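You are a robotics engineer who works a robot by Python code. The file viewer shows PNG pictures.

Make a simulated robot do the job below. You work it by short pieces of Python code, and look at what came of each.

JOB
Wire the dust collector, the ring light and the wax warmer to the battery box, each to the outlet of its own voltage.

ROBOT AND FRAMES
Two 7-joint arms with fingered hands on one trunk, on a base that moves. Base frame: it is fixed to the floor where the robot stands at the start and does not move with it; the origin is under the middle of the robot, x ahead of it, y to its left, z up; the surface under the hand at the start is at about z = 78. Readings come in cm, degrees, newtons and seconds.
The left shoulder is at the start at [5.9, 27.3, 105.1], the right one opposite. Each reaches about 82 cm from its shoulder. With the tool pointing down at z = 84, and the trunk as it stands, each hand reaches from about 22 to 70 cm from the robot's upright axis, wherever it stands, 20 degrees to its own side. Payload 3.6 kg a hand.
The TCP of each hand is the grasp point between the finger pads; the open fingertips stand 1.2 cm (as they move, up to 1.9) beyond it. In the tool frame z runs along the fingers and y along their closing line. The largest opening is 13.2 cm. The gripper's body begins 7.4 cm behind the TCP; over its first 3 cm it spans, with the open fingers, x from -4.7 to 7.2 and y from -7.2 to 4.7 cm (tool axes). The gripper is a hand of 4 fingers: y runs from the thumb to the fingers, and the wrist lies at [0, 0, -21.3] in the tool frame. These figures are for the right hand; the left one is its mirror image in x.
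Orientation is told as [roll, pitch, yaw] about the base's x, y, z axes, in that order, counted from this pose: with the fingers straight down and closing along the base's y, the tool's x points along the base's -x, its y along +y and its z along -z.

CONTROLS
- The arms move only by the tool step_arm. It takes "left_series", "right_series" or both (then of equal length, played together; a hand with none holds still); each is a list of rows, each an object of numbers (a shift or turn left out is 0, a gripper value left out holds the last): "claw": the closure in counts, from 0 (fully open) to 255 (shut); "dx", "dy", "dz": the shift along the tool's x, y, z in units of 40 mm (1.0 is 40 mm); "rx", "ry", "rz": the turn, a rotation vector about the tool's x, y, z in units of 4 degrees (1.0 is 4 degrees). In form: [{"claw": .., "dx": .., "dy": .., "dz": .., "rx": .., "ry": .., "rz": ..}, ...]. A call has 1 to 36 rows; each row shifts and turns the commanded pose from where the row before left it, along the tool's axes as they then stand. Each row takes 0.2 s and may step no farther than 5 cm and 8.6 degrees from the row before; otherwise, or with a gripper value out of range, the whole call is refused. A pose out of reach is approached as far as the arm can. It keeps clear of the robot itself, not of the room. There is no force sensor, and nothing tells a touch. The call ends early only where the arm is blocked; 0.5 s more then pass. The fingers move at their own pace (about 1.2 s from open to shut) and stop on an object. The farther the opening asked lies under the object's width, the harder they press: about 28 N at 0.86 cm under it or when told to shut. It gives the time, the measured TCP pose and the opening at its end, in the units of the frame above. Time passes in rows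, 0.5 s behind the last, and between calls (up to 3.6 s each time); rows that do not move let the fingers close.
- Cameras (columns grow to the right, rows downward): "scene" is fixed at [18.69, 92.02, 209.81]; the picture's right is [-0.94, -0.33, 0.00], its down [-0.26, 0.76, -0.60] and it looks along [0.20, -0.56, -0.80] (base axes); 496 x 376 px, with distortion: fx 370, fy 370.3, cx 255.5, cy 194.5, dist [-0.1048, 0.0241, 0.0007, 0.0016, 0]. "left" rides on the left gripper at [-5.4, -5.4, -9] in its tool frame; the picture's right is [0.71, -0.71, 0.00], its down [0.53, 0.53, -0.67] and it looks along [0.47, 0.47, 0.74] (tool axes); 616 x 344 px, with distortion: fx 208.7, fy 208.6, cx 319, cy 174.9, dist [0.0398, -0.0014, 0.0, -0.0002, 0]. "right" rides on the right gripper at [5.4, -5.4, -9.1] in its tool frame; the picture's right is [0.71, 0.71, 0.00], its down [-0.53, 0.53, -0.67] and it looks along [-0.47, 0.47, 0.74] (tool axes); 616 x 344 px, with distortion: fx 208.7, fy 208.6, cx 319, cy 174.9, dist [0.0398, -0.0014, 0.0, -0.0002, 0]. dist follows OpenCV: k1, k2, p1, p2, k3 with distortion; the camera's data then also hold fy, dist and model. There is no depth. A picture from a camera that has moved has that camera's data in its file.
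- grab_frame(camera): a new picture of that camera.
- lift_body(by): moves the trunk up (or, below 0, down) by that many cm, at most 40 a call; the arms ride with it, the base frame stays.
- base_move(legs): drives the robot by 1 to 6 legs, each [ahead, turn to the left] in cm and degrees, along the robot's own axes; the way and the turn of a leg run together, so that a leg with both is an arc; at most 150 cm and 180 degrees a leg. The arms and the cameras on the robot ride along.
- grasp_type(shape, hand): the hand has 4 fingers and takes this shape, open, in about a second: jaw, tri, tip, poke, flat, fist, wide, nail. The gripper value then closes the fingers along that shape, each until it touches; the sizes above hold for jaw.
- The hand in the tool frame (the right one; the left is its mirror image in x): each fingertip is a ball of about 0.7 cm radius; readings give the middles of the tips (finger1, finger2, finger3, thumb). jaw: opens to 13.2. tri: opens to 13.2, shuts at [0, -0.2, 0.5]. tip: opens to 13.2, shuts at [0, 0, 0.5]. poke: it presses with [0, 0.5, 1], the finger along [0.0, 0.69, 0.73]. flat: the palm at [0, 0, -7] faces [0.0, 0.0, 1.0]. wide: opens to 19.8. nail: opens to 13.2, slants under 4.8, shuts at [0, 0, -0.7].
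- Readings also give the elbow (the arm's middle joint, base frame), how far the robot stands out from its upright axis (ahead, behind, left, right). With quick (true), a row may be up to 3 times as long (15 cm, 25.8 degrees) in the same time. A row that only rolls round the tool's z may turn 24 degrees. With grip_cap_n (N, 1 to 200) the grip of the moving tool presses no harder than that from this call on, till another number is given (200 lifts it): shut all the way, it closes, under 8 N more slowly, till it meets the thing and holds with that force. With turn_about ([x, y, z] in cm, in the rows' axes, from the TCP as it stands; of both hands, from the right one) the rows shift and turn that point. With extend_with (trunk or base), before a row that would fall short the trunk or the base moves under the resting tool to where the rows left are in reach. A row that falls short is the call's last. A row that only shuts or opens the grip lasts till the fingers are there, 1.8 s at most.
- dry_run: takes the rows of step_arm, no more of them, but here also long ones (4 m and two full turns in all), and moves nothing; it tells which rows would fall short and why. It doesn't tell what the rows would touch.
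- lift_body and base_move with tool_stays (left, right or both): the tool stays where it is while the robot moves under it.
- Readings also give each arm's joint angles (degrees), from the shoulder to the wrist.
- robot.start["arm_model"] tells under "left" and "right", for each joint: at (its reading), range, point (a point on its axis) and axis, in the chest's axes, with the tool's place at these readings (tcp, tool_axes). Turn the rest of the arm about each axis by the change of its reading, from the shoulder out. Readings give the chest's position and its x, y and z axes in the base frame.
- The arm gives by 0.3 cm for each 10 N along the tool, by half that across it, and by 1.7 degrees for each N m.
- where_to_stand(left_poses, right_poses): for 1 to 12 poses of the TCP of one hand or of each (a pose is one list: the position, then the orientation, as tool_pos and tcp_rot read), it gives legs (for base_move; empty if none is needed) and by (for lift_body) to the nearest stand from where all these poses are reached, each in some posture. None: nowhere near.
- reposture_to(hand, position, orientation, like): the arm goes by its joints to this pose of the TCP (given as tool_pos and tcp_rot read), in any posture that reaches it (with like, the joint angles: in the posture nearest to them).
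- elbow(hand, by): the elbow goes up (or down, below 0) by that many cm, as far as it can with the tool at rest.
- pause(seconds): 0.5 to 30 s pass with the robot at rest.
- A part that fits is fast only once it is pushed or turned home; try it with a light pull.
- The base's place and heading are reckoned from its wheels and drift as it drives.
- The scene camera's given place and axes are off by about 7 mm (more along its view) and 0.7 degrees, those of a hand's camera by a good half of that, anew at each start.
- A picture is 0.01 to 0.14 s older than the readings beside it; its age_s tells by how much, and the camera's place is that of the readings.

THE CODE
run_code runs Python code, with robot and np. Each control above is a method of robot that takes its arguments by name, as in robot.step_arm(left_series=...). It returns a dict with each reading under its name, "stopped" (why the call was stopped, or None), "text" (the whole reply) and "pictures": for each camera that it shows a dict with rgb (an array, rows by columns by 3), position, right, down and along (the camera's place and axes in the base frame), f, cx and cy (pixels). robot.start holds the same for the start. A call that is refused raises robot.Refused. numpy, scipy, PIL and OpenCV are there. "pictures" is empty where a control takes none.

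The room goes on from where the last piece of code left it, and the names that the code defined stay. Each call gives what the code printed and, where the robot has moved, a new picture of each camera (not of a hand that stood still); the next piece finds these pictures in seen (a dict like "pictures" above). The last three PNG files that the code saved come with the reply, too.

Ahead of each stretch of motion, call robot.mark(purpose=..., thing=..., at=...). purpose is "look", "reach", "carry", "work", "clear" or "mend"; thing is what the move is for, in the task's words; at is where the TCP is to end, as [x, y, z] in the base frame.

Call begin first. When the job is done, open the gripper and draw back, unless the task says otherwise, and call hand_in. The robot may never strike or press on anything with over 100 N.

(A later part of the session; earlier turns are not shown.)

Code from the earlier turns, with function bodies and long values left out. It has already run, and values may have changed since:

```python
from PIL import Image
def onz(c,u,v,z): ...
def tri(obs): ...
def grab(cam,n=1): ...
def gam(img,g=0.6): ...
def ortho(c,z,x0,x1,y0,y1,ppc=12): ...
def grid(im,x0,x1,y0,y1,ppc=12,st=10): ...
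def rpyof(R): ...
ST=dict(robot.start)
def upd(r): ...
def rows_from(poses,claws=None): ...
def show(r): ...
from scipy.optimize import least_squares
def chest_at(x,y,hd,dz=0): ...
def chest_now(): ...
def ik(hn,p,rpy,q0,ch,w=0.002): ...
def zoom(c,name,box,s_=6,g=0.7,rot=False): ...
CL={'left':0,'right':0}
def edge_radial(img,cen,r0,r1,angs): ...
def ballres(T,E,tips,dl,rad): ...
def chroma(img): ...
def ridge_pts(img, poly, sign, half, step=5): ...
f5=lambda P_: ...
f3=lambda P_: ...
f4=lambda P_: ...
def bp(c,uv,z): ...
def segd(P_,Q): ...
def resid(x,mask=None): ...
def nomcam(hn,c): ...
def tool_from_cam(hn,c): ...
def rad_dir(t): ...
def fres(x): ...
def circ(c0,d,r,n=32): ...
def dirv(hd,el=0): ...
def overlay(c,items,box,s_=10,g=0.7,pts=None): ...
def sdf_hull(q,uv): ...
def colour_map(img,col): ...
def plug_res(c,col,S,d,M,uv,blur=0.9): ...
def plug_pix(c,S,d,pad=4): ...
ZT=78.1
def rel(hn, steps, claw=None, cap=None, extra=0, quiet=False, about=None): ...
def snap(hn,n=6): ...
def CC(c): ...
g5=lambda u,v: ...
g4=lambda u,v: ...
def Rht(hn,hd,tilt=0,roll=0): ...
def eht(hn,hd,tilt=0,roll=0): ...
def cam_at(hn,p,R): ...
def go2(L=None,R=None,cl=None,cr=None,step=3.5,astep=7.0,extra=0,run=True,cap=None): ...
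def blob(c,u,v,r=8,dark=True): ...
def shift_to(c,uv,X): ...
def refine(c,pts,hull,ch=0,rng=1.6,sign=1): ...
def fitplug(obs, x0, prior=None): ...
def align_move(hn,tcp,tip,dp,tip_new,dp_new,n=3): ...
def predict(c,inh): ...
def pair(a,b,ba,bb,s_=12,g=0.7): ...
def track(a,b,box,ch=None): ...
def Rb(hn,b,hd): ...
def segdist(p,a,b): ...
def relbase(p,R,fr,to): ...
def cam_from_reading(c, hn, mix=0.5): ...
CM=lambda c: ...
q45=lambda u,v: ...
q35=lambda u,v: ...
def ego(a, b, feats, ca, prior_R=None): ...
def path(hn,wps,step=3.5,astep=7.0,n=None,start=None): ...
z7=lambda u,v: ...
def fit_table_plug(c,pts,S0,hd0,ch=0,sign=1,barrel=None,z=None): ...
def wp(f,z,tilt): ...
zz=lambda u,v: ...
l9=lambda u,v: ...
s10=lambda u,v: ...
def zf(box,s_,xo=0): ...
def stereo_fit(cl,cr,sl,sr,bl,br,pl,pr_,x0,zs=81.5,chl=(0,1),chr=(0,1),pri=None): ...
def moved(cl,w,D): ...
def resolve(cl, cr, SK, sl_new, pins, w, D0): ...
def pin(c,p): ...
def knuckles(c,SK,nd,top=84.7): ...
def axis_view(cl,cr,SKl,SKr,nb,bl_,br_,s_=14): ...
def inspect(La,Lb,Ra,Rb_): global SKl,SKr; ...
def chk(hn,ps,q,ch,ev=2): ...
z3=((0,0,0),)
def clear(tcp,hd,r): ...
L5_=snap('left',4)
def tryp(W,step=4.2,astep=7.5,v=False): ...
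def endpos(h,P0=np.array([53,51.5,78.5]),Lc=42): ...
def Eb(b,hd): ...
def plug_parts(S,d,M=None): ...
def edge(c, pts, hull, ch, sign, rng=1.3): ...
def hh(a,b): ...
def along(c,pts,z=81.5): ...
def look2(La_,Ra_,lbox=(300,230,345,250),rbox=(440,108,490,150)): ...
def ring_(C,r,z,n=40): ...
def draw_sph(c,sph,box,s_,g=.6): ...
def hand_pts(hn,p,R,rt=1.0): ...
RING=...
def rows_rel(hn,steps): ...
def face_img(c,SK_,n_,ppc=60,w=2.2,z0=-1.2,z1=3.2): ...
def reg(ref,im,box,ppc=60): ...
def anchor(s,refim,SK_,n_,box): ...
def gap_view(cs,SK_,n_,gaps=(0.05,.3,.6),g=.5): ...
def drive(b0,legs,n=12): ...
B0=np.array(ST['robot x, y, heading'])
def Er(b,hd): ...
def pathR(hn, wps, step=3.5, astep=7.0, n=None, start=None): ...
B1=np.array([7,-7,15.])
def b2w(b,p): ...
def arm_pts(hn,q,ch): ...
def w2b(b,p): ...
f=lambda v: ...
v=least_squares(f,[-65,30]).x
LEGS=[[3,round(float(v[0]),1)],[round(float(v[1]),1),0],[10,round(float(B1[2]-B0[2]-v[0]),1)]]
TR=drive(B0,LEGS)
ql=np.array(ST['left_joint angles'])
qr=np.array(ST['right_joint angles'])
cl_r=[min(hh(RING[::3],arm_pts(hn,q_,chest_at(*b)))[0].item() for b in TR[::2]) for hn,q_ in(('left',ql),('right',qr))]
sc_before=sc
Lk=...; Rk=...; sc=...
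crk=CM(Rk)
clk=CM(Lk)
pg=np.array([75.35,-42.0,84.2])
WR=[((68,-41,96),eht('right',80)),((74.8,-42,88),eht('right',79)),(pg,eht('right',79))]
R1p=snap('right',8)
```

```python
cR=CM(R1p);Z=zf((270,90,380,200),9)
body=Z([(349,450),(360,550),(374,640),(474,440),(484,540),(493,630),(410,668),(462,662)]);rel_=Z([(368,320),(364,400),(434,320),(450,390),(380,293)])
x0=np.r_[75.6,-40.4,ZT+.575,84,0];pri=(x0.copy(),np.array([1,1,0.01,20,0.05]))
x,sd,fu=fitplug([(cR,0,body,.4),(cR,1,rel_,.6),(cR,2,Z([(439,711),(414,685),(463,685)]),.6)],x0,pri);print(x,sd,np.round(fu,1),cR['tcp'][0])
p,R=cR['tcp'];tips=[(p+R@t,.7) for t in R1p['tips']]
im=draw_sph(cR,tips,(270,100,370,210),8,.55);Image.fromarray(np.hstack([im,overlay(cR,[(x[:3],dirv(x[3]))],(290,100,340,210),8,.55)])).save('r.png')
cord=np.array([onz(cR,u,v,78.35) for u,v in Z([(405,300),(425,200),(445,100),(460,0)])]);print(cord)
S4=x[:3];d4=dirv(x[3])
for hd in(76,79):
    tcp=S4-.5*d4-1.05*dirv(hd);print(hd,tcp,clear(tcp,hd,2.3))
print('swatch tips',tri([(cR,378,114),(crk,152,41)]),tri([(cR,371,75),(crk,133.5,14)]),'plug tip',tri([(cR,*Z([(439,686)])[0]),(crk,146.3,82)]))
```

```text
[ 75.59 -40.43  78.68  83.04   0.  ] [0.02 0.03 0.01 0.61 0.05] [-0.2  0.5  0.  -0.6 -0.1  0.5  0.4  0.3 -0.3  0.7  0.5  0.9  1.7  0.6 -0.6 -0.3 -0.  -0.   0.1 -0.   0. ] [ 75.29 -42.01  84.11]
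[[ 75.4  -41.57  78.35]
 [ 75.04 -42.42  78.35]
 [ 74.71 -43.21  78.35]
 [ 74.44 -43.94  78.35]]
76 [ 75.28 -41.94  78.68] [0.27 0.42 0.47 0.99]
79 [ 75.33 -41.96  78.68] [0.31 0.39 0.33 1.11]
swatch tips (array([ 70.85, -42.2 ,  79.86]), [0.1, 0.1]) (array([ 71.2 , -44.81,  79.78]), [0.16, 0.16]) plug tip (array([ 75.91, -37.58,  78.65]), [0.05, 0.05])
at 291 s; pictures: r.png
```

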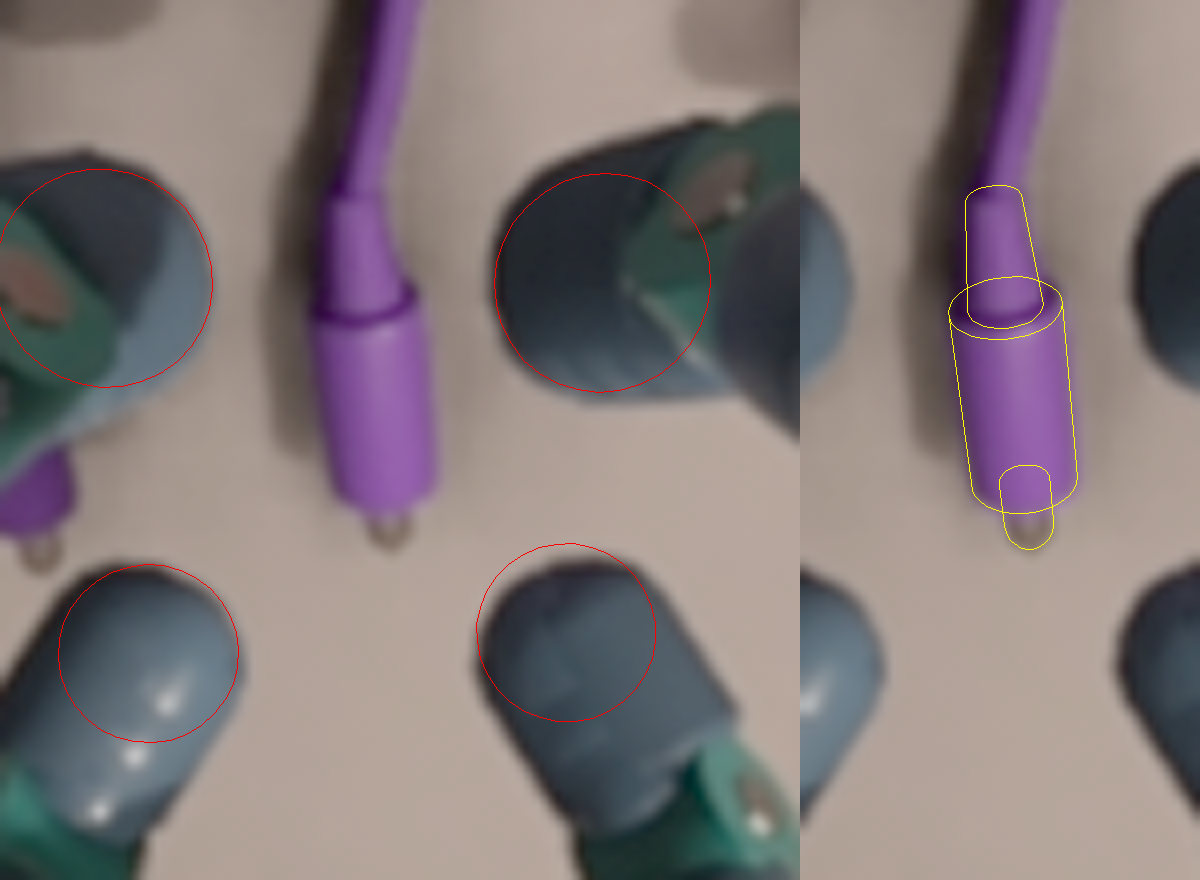

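```python
tg=np.r_[(S4-.5*d4-1.05*dirv(77))[:2],79.27]
robot.mark(purpose='reach',thing='purple cable plug',at=[float(v) for v in tg])
D=tg-cR['tcp'][0];print(D)
r=rel('right',[((D[0]*.6,D[1]*.6,D[2]*.3),(0,0,-2)),((D[0]*.4,D[1]*.4,D[2]*.35),),((0,0,D[2]*.25),),((0,0,D[2]*.1),)])
R2p=snap('right',6);c=CM(R2p);print(c['tcp'][0])
Image.fromarray(np.hstack([overlay(c,[(x[:3],dirv(x[3]))],(264,106,364,226),6,.55),overlay(L5_,[],(270,110,370,230),6)])).save('r.png')
```

```text
[ 0.01  0.06 -4.84]
stopped None t 292.4 right [75.36, -41.83, 79.24] [0.3, 0.0, 32.2] w 3.1 [[2.32, 0.01, 0.51], [0.0, 2.23, 0.48], [-2.35, 0.0, 0.5], [0.05, -2.31, 0.56]]
[ 75.33 -41.82  79.32]
at 292 s; pictures: scene, right, r.png
```

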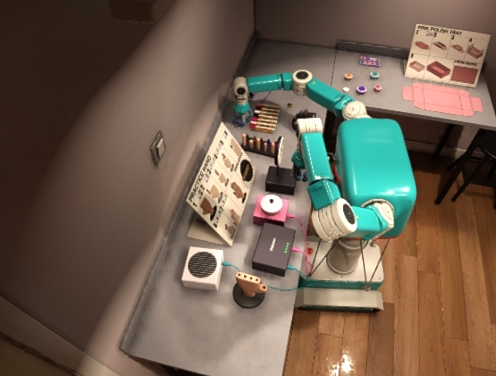

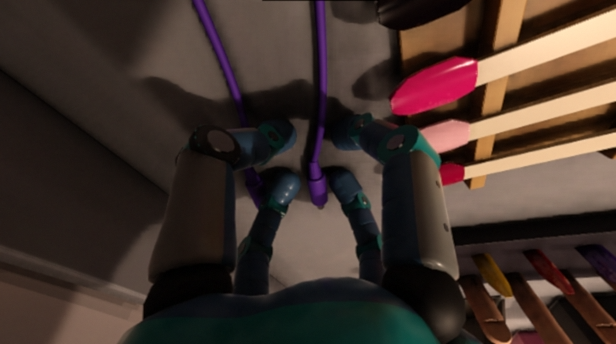

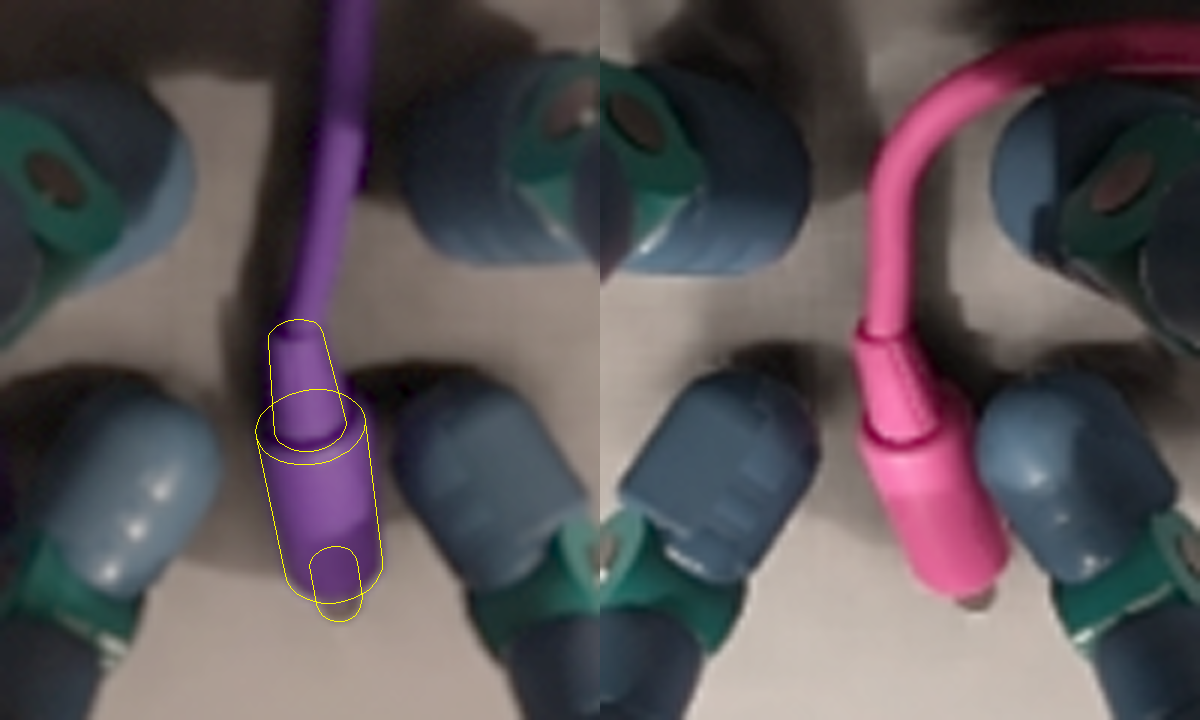

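```python
r=rel('right',[(-0.12*dirv(77)+0.05*dirv(167),),z3,z3,z3,z3],claw=[197,208,220,235,255],cap=15,extra=1)
R3p=snap('right',4)
zoom(R3p,'r.png',(245,100,385,250),6,.55)
B1=np.array(ST['robot x, y, heading']);ch1=chest_now()
UP=[((75.6,-42.6,86),eht('right',74)),((76.3,-45,105),Er((-.7,0,1),50)),((76,-45,135),Er((-1,0,.3),20)),((73,-43,154),Er((-1,0,-.2),5))]
ps=pathR('right',UP,step=3.2);q=chk('right',ps,np.array(ST['right_joint angles']),ch1,4);print(len(ps),robot.dry_run(right_series=rows_from(ps))['text'])
```

```text
stopped None t 294.9 right [75.31, -41.94, 79.39] [0.3, 0.1, 32.2] w 1.01 [[0.75, -0.04, 0.23], [-0.07, 0.79, 0.38], [-1.07, -0.04, 0.4], [-0.06, -0.7, 0.32]]
0 [ 75.3 -41.9  79.4] [ 74.  66. -69.  58.  93. -85. -98.] 0.0 [ 48. -51. 103.]
4 [ 75.8 -43.2  90.5] [ 83.  72. -67.  60.  93. -93. -91.] 0.0 [ 47. -52. 108.]
8 [ 76.2 -44.8 100.9] [ 86.  87. -61.  81.  87. -82. -68.] 0.0 [ 42. -58. 112.]
12 [ 76.3 -45.  113.2] [ 93.  92. -56.  87.  78. -79. -51.] 0.0 [ 40. -59. 114.]
16 [ 76.2 -45.  125.7] [104.  89. -52.  82.  70. -80. -41.] 0.0 [ 40. -57. 117.]
20 [ 75.8 -44.9 138.3] [114.  83. -49.  73.  61. -75. -37.] 0.0 [ 41. -55. 119.]
24 [ 73.7 -43.5 150.7] [124.  76. -48.  63.  50. -65. -30.] 0.0 [ 41. -51. 123.]
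26 [ 73. -43. 154.] [127.  73. -48.  59.  46. -61. -28.] 0.0 [ 41. -50. 124.]
27 every row is in reach
right fingertips at the last pose, as now bent (base frame): [[73.1, -42.5, 153.5], [73.0, -42.3, 154.5], [73.0, -43.6, 154.9], [73.1, -43.4, 153.5]]
at 297 s; pictures: scene, right, r.png
```

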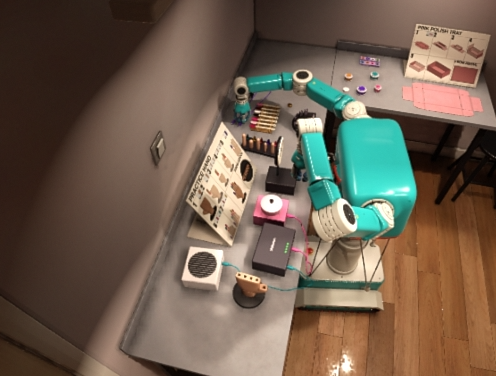

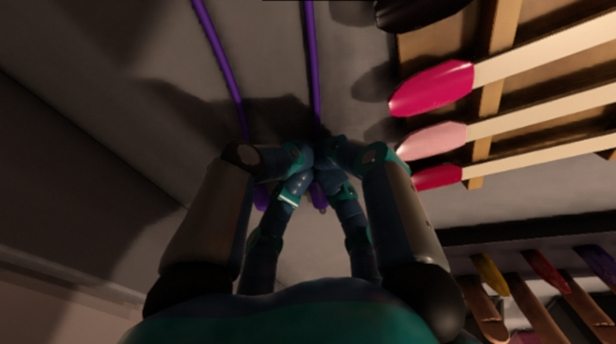

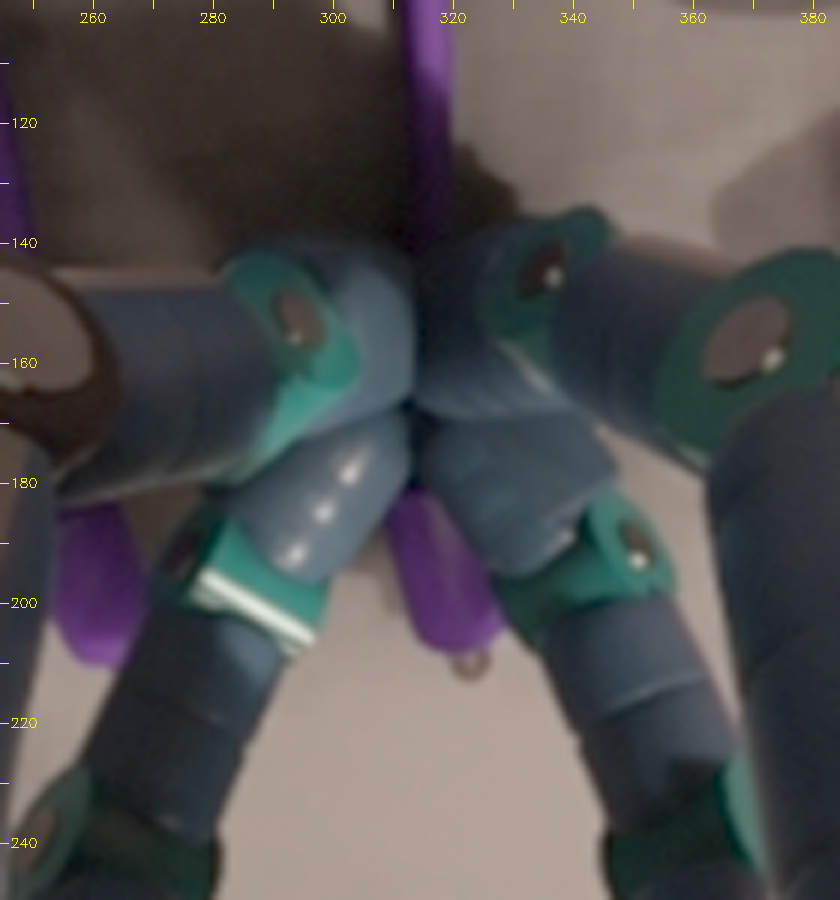

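```python
Lk=snap('left',16);clk=CM(Lk)
Image.fromarray(grid(gam(ortho(clk,78.35,55,85,-80,-35,24),.6),55,85,-80,-35,24,5)).save('l.png')
scc=dict(sc_before);scc['position']=np.array(scc['position'])+[2.3,-.4,-.7]
Image.fromarray(grid(gam(ortho(scc,78.35,55,85,-80,-35,24),.7),55,85,-80,-35,24,5)).save('s.png')
Image.fromarray(grid(gam(ortho(CM(R1p),78.35,60,85,-52,-35,30),.5),60,85,-52,-35,30,5)).save('r.png')
```

```text
at 299 s; pictures: l.png, s.png, r.png
```

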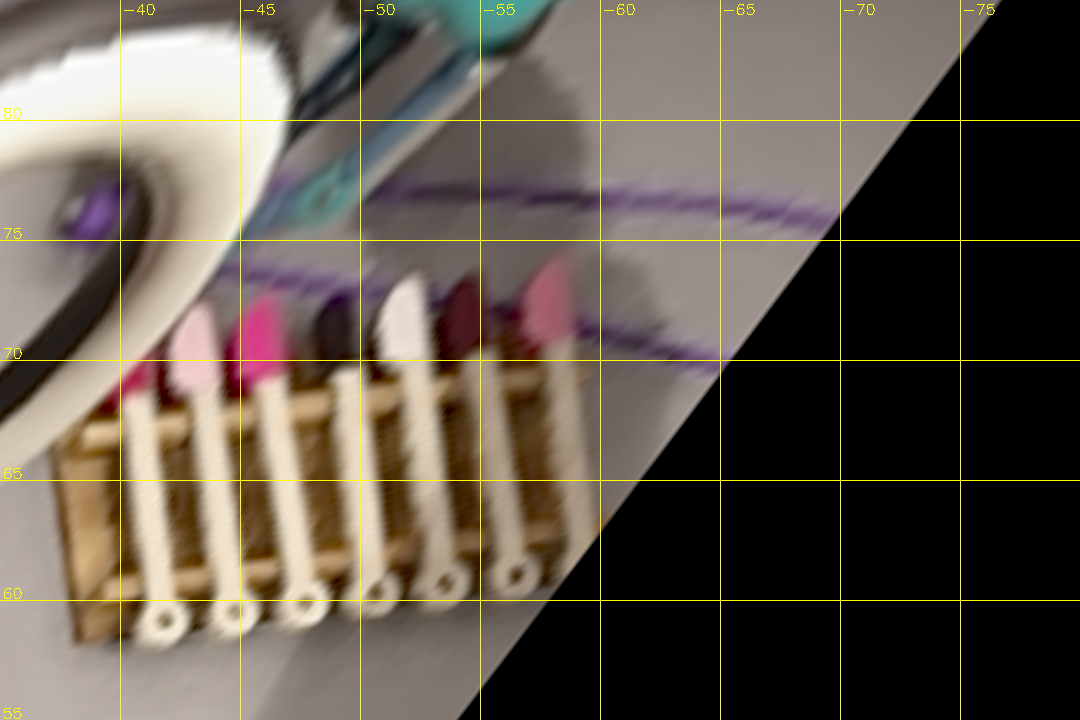

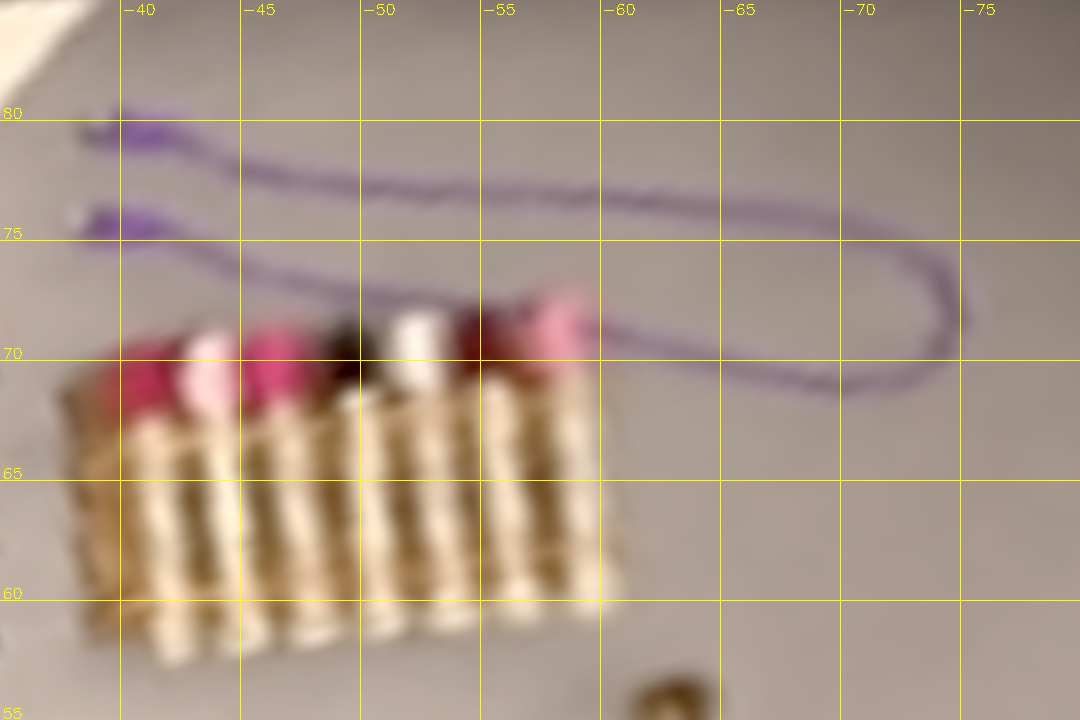

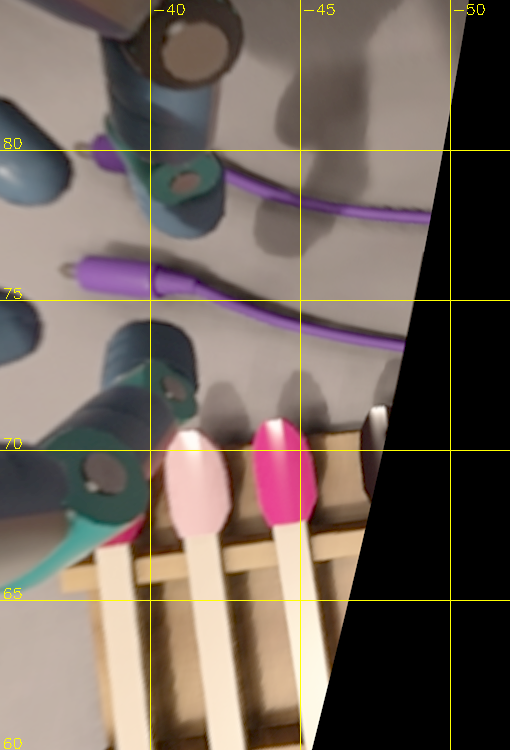

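```python
def goR(hn,W,step=3.2,astep=7.0,extra=0,claw=None,run=True):
    ps=pathR(hn,W,step=step,astep=astep);n=len(ps)-1;assert n+extra<=36,n
    cs=None if claw is None else [CL[hn]+(claw-CL[hn])*min(1,i/max(1,n-2)) for i in range(n+1)]
    kw={hn+'_series':rows_from(ps,cs)+[{} for _ in range(extra)]};d=robot.dry_run(**kw)
    if 'every row is in reach' not in d['text'] or not run: print(n,'DRY:',d['text']);return None
    if claw is not None: CL[hn]=claw
    r=upd(robot.step_arm(**kw));show(r);return r
robot.mark(purpose='carry',thing='purple cable plug',at=[80.3,-35.5,82.6])
r=goR('right',[((76,-41,81.2),eht('right',78)),((80.3,-35.5,82.6),Er((-.3,0,1),86))],step=1.8,astep=5)
Lk=snap('left',16);clk=CM(Lk);sc=grab('scene',10)
Image.fromarray(grid(gam(ortho(clk,78.35,55,88,-80,-30,20),.6),55,88,-80,-30,20,5)).save('l.png')
scc=dict(sc);scc['position']=np.array(scc['position'])+[2.3,-.4,-.7]
Image.fromarray(grid(gam(ortho(scc,78.35,55,88,-80,-30,20),.7),55,88,-80,-30,20,5)).save('s.png')
```

```text
stopped None t 301.2
left [31.37, 11.03, 111.71] [0.1, 0.1, -128.7] w 1.06 q [136.1, 63.1, -78.0, 110.5, 138.1, -97.9, 25.0] el [17.16, 35.54, 127.04]
right [80.21, -35.49, 82.49] [-11.3, -12.6, 42.2] w 0.96 q [77.2, 63.8, -68.0, 65.8, 81.4, -73.9, -94.1] el [48.92, -49.34, 104.15]
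at 302 s; pictures: scene, right, l.png, s.png
```

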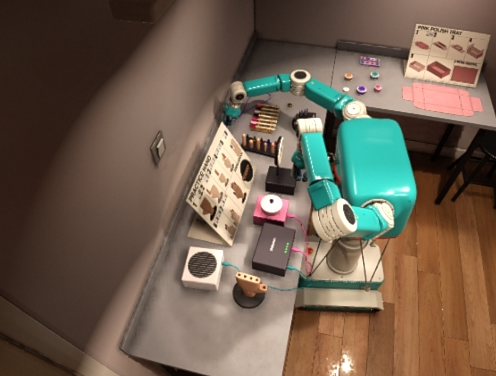

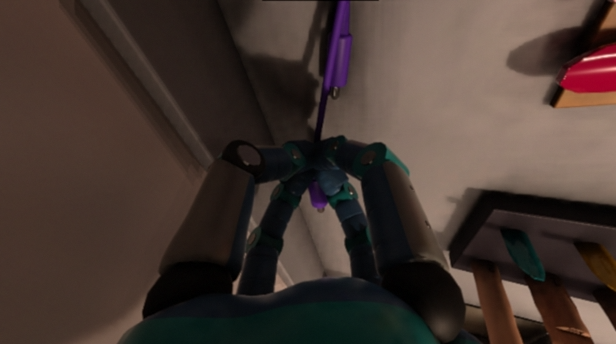

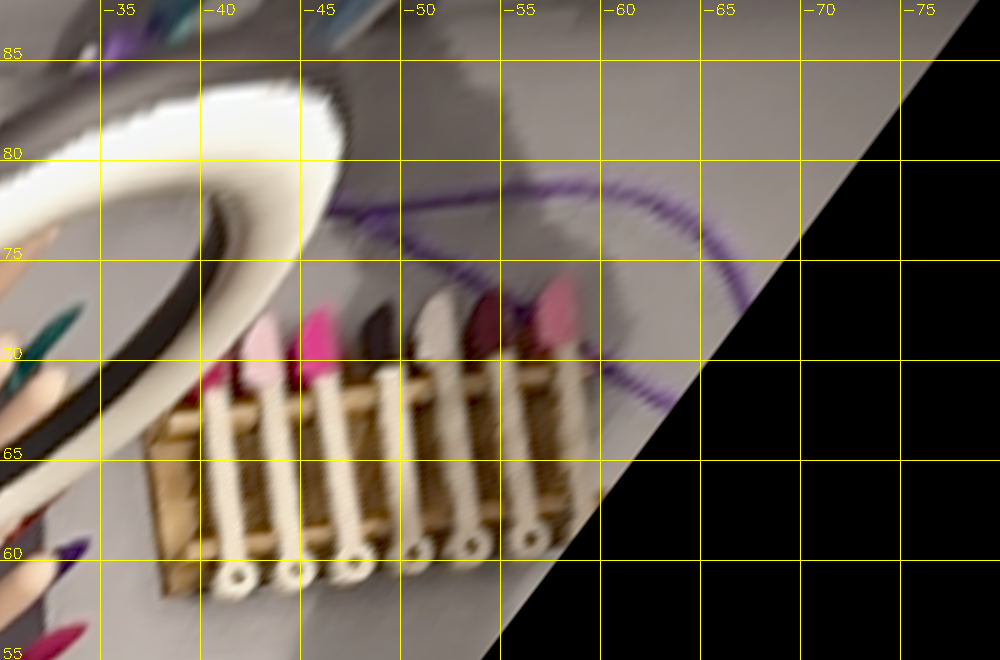

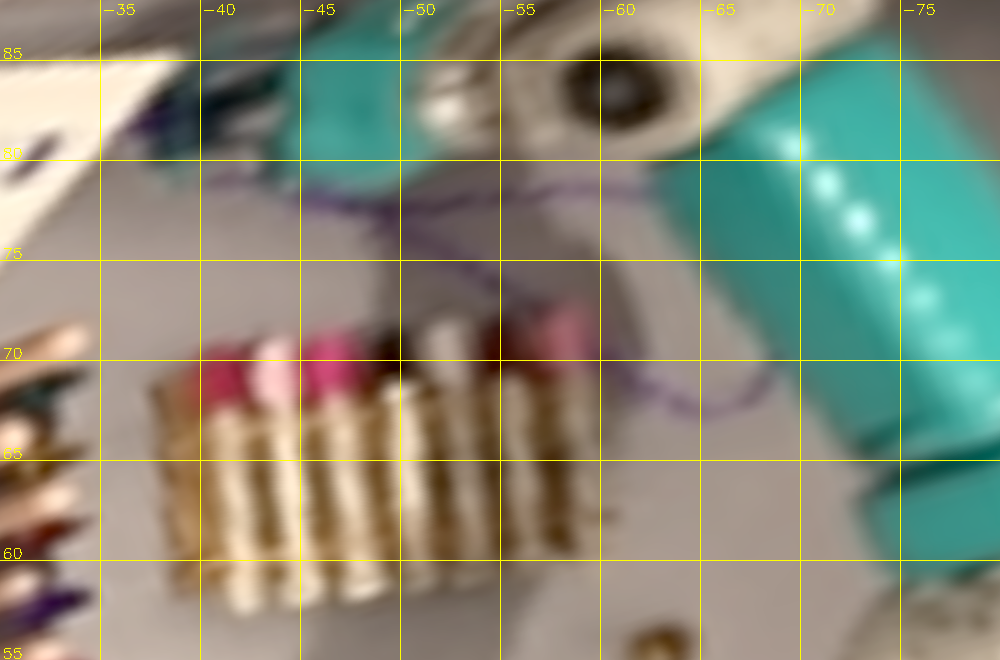

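```python
r=goR('right',[((82.3,-42.5,85.5),Er((-.45,0,1),86)),((83,-51,92),Er((-.6,0,1),78)),((83,-52,103),Er((-.8,-.1,1),62))],step=2.6,astep=6)
Lk=snap('left',12);clk=CM(Lk);sc=grab('scene',10)
Image.fromarray(grid(gam(ortho(clk,78.35,55,95,-80,-30,20),.6),55,95,-80,-30,20,5)).save('l.png')
```

```text
stopped None t 307.1
left [31.36, 11.03, 111.71] [0.1, 0.1, -128.7] w 1.06 q [136.1, 63.1, -78.0, 110.5, 138.1, -97.9, 25.0] el [17.11, 35.51, 127.15]
right [82.88, -52.02, 103.04] [-8.0, -38.4, 19.5] w 0.69 q [82.6, 85.4, -57.8, 62.0, 88.7, -68.7, -92.5] el [42.35, -57.67, 111.08]
at 308 s; pictures: scene, right, l.png
```

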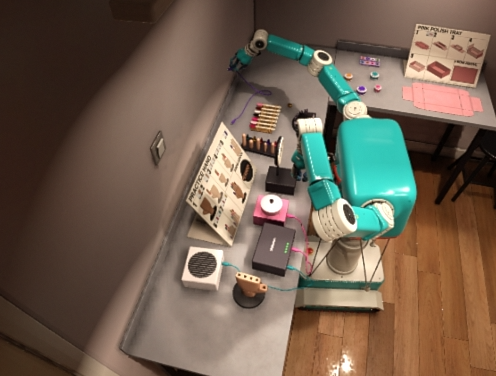

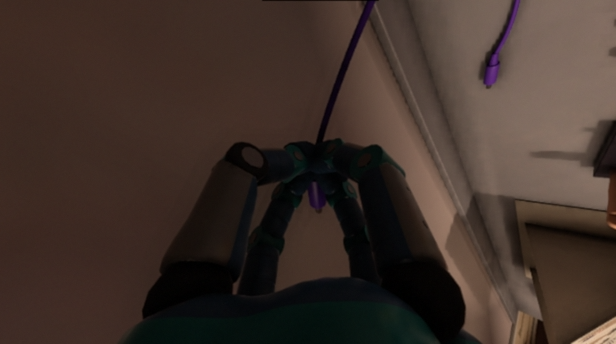

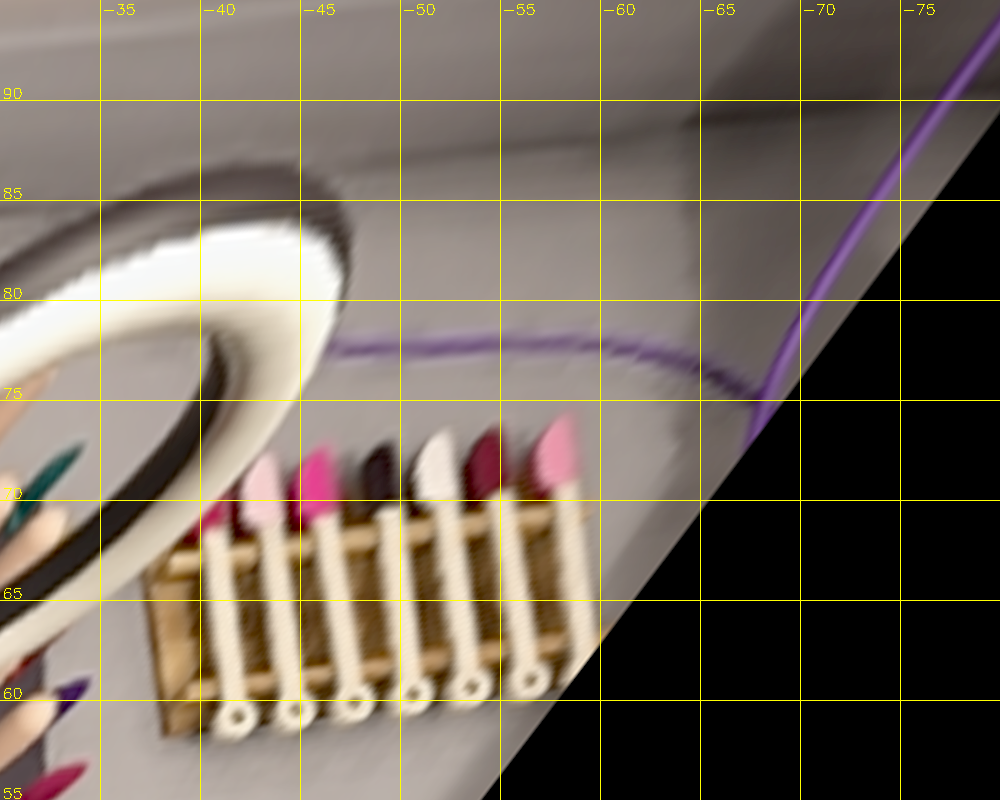

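```python
W=[((81,-52,125),Er((-1,-.1,.5),32)),((78.5,-48,143),Er((-1,0,0),12)),((75.5,-45,154),Er((-1,0,-.25),4))]
r=goR('right',W,step=3.0,extra=2)
Lk=snap('left',8);clk=CM(Lk);sc=grab('scene',8)
zoom(sc,'s.png',(170,0,310,150),7)
zoom(Lk,'l.png',(0,140,200,344),5,.6)
```

```text
stopped None t 314.1
left [31.38, 11.01, 111.71] [0.1, 0.1, -128.7] w 1.06 q [136.2, 63.1, -78.0, 110.4, 138.2, -98.0, 25.0] el [17.22, 35.34, 127.47]
right [75.9, -44.84, 154.02] [110.3, -47.1, -105.1] w 0.69 q [125.4, 71.4, -46.8, 50.9, 47.1, -52.9, -32.7] el [41.86, -48.79, 123.81]
at 314 s; pictures: scene, right, s.png, l.png
```

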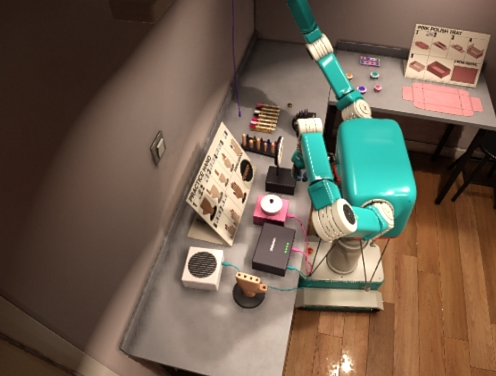

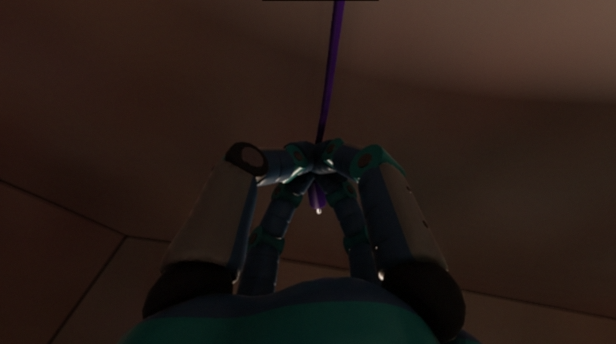

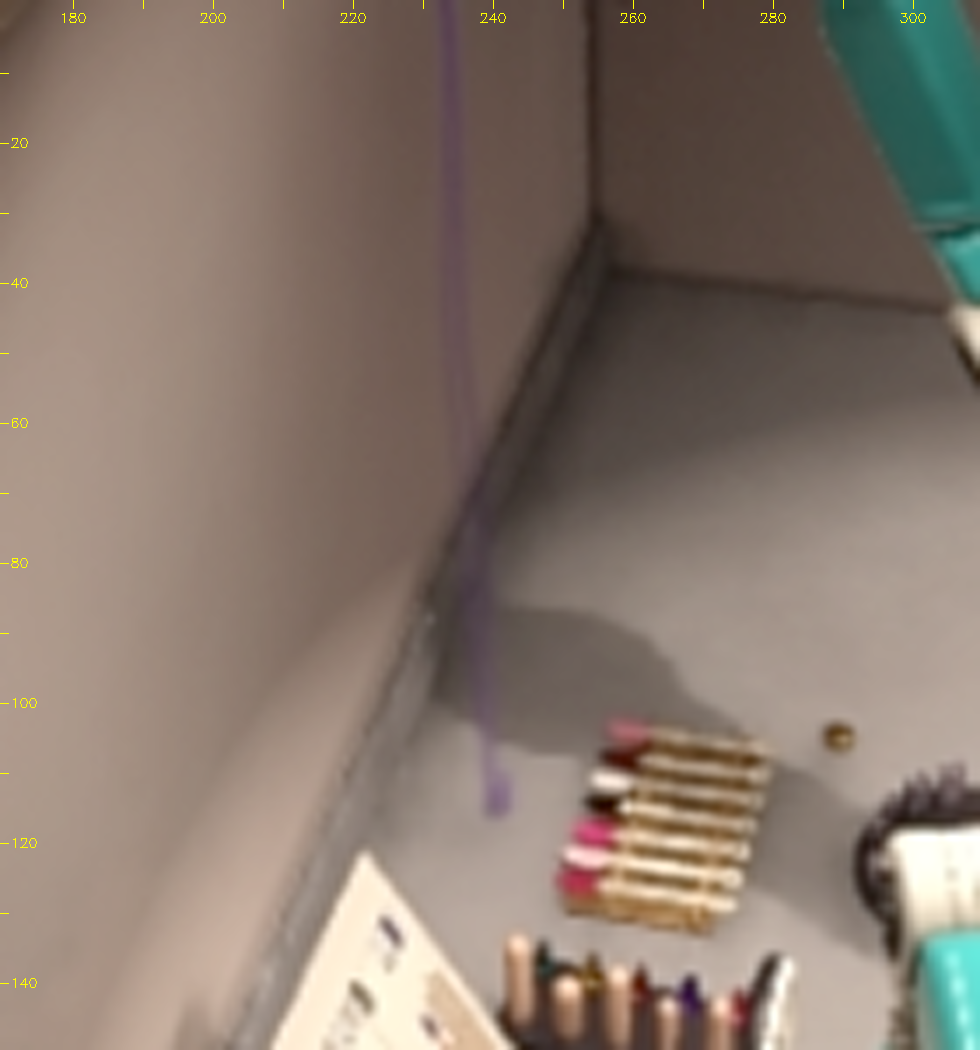

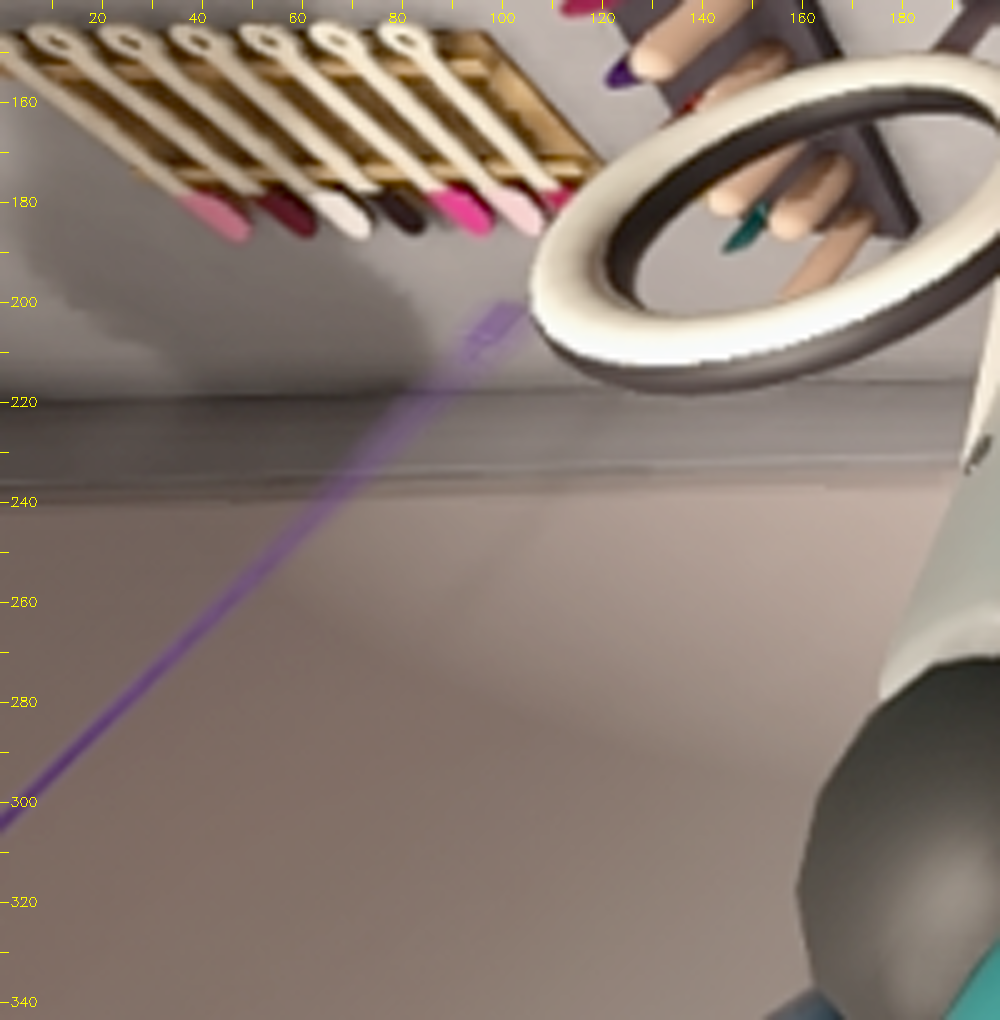

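```python
def purple_low(c,box):
    im=c['rgb'].astype(int);m=(im[...,2]-im[...,1]>18)&(im[...,0]-im[...,1]>5);m[:box[1]]=0;m[box[3]:]=0;m[:,:box[0]]=0;m[:,box[2]:]=0;return np.nonzero(m)
a=grab('scene',1);b=snap('left',1);scc=dict(a);scc['position']=np.array(a['position'])+[2.3,-.4,-.7]
v,u=purple_low(a,(225,90,252,125));k=v>=v.max()-1;ua,va=u[k].mean(),v.max()
v,u=purple_low(b,(80,190,112,225));k=(u-v)>=(u-v).max()-2;ub,vb=u[k].mean(),v[k].mean()
print(ua,va,ub,vb,tri([(scc,ua,va),(CM(b),ub,vb)]),tri([(scc,240.5,116),(clk,102,200)]))
Image.fromarray(pair(a,b,(220,85,265,130),(75,180,120,225),12)).save('l.png')
print(ST['robot x, y, heading'],ST['trunk travel left (down, up)'])
```

```text
239.0 113 106.88888888888889 207.11111111111111 (array([ 77.43, -43.95,  81.54]), [0.32, 0.32]) (array([ 76.91, -45.55,  79.21]), [0.43, 0.43])
[6.52, -11.43, 16.7] [-30.5, 37.1]
at 317 s; pictures: l.png
```

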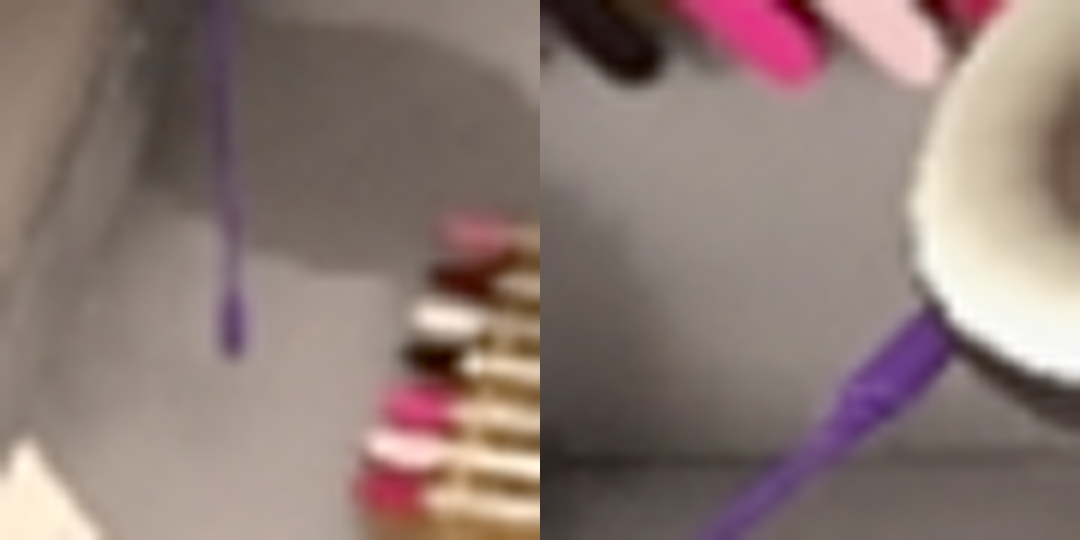

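```python
B1=np.array([6.6,-11.47,16.8]);ch1=chest_now()
RING=[(p+[-1.0,.6,0],r_) for p,r_ in RING]
SKb=np.array([30.0,18.4,81.45]);SKr=np.array([37.2,-9.2,81.45])
UP2=[((73,-43.5,159.5),Er((-1,0,-.5),2)),((65,-39.5,163.5),Er((-1,0,-.5),0)),((57,-37,164),Er((-1,0,-.35),0))]
ps0=pathR('right',UP2,step=4,astep=8);q0=chk('right',ps0,np.array(ST['right_joint angles']),ch1,3)
Eins=Er((0,-.22,1),3)
for leg in([-12,0],[-12,7],[-14,12],[-17,16]):
    B2=drive(B1,[leg])[-1];ch2=chest_at(*B2);st0=relbase(*ps0[-1],B1,B2)
    DN=[((43,-30,153),Er((-1,-.1,-.1),0)),((36,-14,146),Er((-.8,-.5,0),0)),((30,2,131),Er((-.45,-.65,.5),3)),((25,14,109),Er((-.15,-.45,1),3)),((23,17.6,90),Eins),((23,18,82.3),Eins),((26.3,18.2,82.3),Eins)]
    ps=pathR('right',DN,start=st0,step=5,astep=9);q=q0;mr=9e9
    for p,R in ps:
        q,e,el=ik('right',p,rpyof(R),q,ch2);mr=min(mr,hh(RING[::3],arm_pts('right',q,ch2))[0])
    d=robot.dry_run(right_series=rows_from(ps0[:-1]+[relbase(p,R,B2,B1) for p,R in ps]))
    print(leg,B2,st0[0],np.round(q),np.round(el),'ring',mr,d['text'][:150].split('\n')[0])
    for P_,E_ in(((42,-27,79.3),eht('right',-68)),((30.2,-10.3,82.3),eht('right',9))):
        q_,e,el=ik('right',P_,E_,q,ch2);print('   R',np.round(q_),e,np.round(el))
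    for P_,E_ in(((25,33.4,91),eht('left',-42,45)),((36,26.5,86.4),eht('left',-36,15)),((31,5.5,91),eht('left',-38,45)),((41.5,-5.5,86.4),eht('left',-32,18))):
        q_,e,el=ik('left',P_,E_,np.array([100,40,-75,100,95,-70,0.]),ch2);print('   L',np.round(q_),e,np.round(el))
```

```text
0 [ 75.9 -44.8 154. ] [125.  72. -47.  52.  47. -53. -32.] 0.0 [ 42. -49. 124.]
3 [ 71.3 -42.6 160.9] [129.  70. -47.  53.  39. -46. -24.] 0.0 [ 41. -48. 125.]
6 [ 61.1 -38.1 163.9] [139.  69. -49.  65.  37. -66. -19.] 0.0 [ 39. -48. 128.]
8 [ 57. -37. 164.] [145.  67. -49.  65.  39. -76. -20.] 0.0 [ 37. -47. 130.]
[-12, 0] [ -4.89 -14.94  16.8 ] [ 45.51 -40.47 164.  ] [103.  -9. -72.  55.  87. -76.  53.] [ 29. -15. 104.] ring 9.72 right hand would fall short: row 23, 24, 25, 26, 27, 28, 29, 30, 31, 32, 33, 34 (row 23: the arm would meet the other arm; short by 0.3 cm and 0.0 deg
   R [ 84.  69. -80. 119.  90. -78. 107.] 0.0 [ 36. -55. 107.]
   R [ 94.  37. -77. 118.  92. -85.  62.] 0.0 [ 40. -37. 106.]
   L [ 16.  62.  20. 114.  99. -90. -75.] 0.0 [-10.  42.  89.]
   L [ 88.  74. -78. 103. 101. -69. -51.] 0.0 [  5.  42. 109.]
   L [ 83.  70. -67. 140.  66. -51.  -0.] 0.0 [  7.  41. 107.]
   L [102.  29. -80.  93.  88. -70.  -7.] 0.0 [ 22.  23. 109.]
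[-12, 7] [ -4.65 -15.63  23.8 ] [ 48.49 -34.83 164.  ] [100.  -1. -73.  64.  85. -78.  61.] [ 33. -15. 104.] ring 5.83 right hand would fall short: row 27, 28, 29, 30, 31, 32 (row 27: the arm would meet the other arm; short by 4.9 cm and 5.0 degrees; no clear posture r
   R [ 81.  79. -80. 127.  90. -76. 112.] 0.0 [ 39. -55. 107.]
   R [ 91.  43. -75. 124.  91. -86.  69.] 0.0 [ 43. -36. 106.]
   L [  79.   99.  -79.  109.  139.  -47. -101.] 0.0 [-15.  42. 111.]
   L [ 90.  63. -77.  94. 101. -72. -56.] 0.0 [  4.  40. 108.]
   L [ 85.  61. -67. 133.  70. -50.  -8.] 0.0 [  5.  40. 106.]
   L [104.  21. -79.  85.  90. -69. -14.] 0.0 [ 19.  22. 109.]
[-14, 12] [ -6.28 -16.89  28.8 ] [ 48.32 -31.38 164.  ] [ 97.   4. -71.  66.  83. -79.  62.] [ 33. -15. 103.] ring 5.34 every row is in reach
   R [ 78.  84. -79. 128.  90. -75. 112.] 0.0 [ 39. -55. 108.]
   R [ 88.  48. -73. 125.  91. -87.  70.] 0.0 [ 44. -36. 105.]
   L [ 74.  85. -67.  99. 132. -54. -98.] 0.0 [-15.  41. 108.]
   L [ 92.  52. -77.  80. 102. -74. -63.] 0.0 [  3.  36. 107.]
   L [ 86.  55. -68. 123.  76. -49. -18.] 0.0 [  1.  38. 106.]
   L [104.  14. -78.  74.  92. -69. -24.] 0.0 [ 16.  19. 108.]
[-17, 16] [ -8.78 -18.58  32.8 ] [ 46.7  -29.23 164.  ] [ 96.   7. -70.  63.  82. -80.  59.] [ 32. -15. 103.] ring 6.56 every row is in reach
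   R [ 75.  87. -77. 125.  91. -75. 111.] 0.0 [ 38. -55. 108.]
   R [ 85.  52. -71. 123.  90. -88.  67.] 0.0 [ 43. -36. 104.]
   L [ 75.  72. -61.  85. 127. -62. -98.] 0.0 [-15.  39. 105.]
   L [ 94.  39. -76.  61. 102. -77. -74.] 0.0 [  3.  31. 107.]
   L [ 87.  48. -68. 112.  82. -48. -30.] 0.0 [ -2.  35. 105.]
   L [105.   6. -77.  58.  95. -70. -36.] 0.0 [ 12.  14. 107.]
at 325 s; pictures: scene
```

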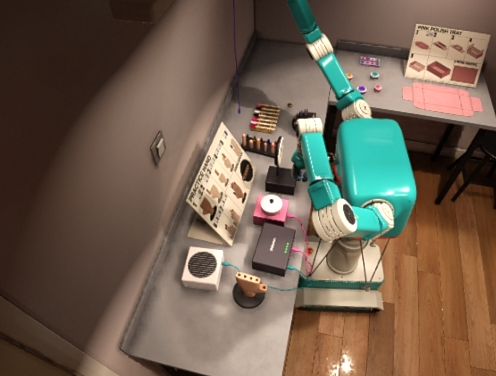

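```python
robot.mark(purpose='carry',thing='purple cable, clear over the racks',at=[48.3,-31.4,164])
r=goR('right',UP2,step=2.8)
if r and not r['stopped']:
    r=upd(robot.base_move(legs=[[-14,12]]));show(r);print(r['robot x, y, heading'])
sc=grab('scene',1);Lk=snap('left',1);zoom(sc,'s.png',(225,70,335,200),7)
```

```text
stopped None t 328.1
left [31.36, 11.03, 111.71] [0.1, 0.1, -128.7] w 1.06 q [136.1, 63.1, -78.0, 110.5, 138.1, -97.9, 25.0] el [17.1, 35.34, 127.05]
right [56.98, -37.12, 163.9] [116.5, -42.0, -108.2] w 0.69 q [143.6, 66.1, -45.7, 65.2, 37.7, -77.1, -21.5] el [37.39, -46.73, 129.73]
stopped None t 330.0
left [13.61, 10.0, 111.86] [0.0, 0.1, -116.7] w 1.06 q [136.1, 63.0, -78.0, 110.4, 138.1, -97.9, 25.0] el [-5.5, 30.74, 126.86]
right [48.48, -31.96, 163.93] [116.6, -42.0, -96.4] w 0.69 q [143.5, 66.2, -45.6, 65.1, 37.8, -77.0, -21.7] el [31.29, -45.42, 129.81]
[-6.39, -16.84, 28.9]
at 330 s; pictures: scene, right, left, s.png
```

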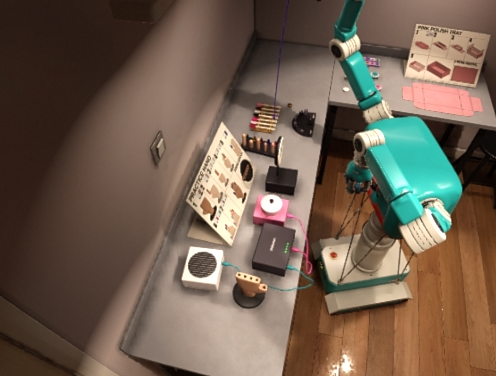

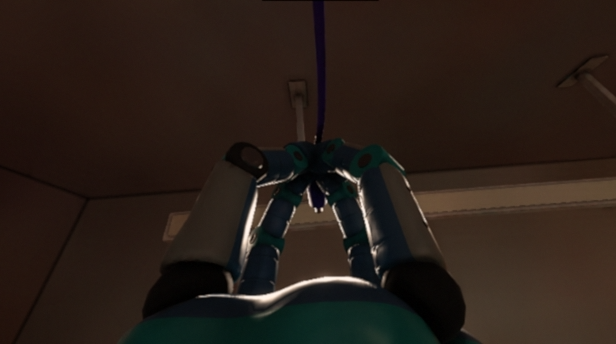

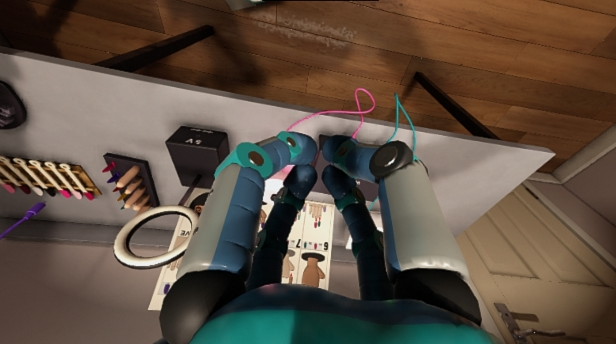

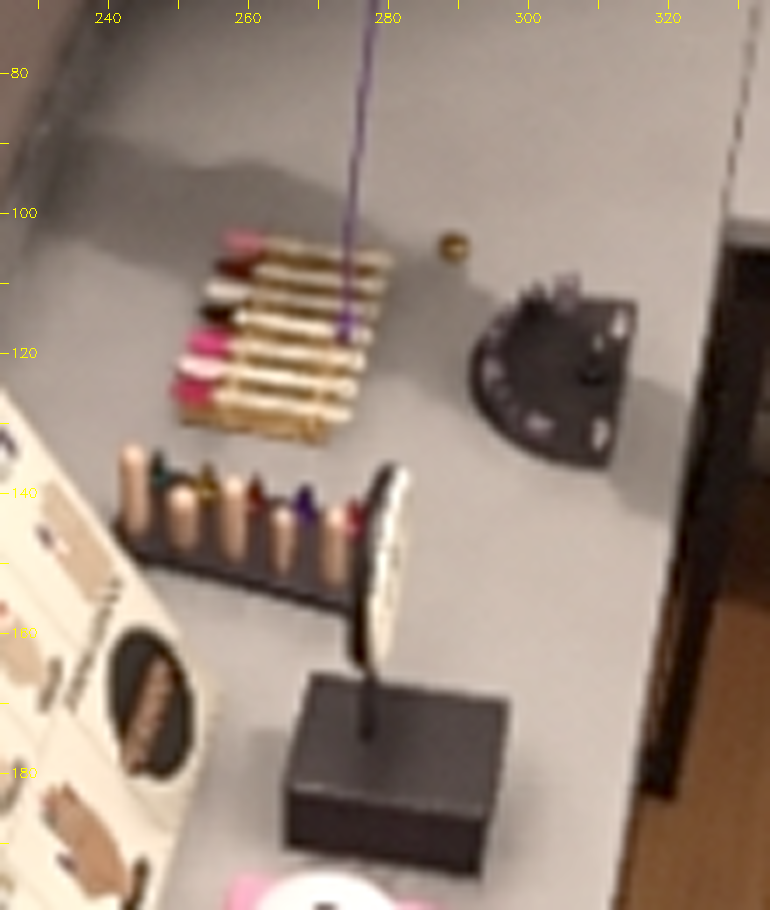

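```python
clk=CM(Lk)
def swing(T=3.0):
    out=[];t0=None
    for i in range(400):
        r=robot.grab_frame(camera='left');c=r['pictures']['left'];t=r.get('clock');t=t-c.get('age_s',0);t0=t0 or t
        im=c['rgb'].astype(int);m=(im[...,2]-im[...,1]>30)&(im[...,0]-im[...,1]>8)&(im[...,2]-im[...,0]>12);m[:100]=0;m[260:]=0;m[:,175:]=0;m[150:182,108:135]=0
        v,u=np.nonzero(m)
        if len(u)>5:
            s=u-0.8*v;k=s>=s.max()-3;out.append((t,*onz(clk,u[k].mean(),v[k].mean(),90.3)[:2]))
        if t-t0>T: break
    return np.array(out)
sw=swing();print(len(sw));print(sw[::max(1,len(sw)//40)].T)
```

```text
Traceback (most recent call last):
  File "code175", line 13, in <module>
    sw=swing();print(len(sw));print(sw[::max(1,len(sw)//40)].T)
  File "code175", line 6, in swing
    r=robot.grab_frame(camera='left');c=r['pictures']['left'];t=r.get('clock');t=t-c.get('age_s',0);t0=t0 or t
                                                                                 ~^~~~~~~~~~~~~~~~~
TypeError: unsupported operand type(s) for -: 'NoneType' and 'float'
at 334 s; pictures: none, as the robot has not moved
```

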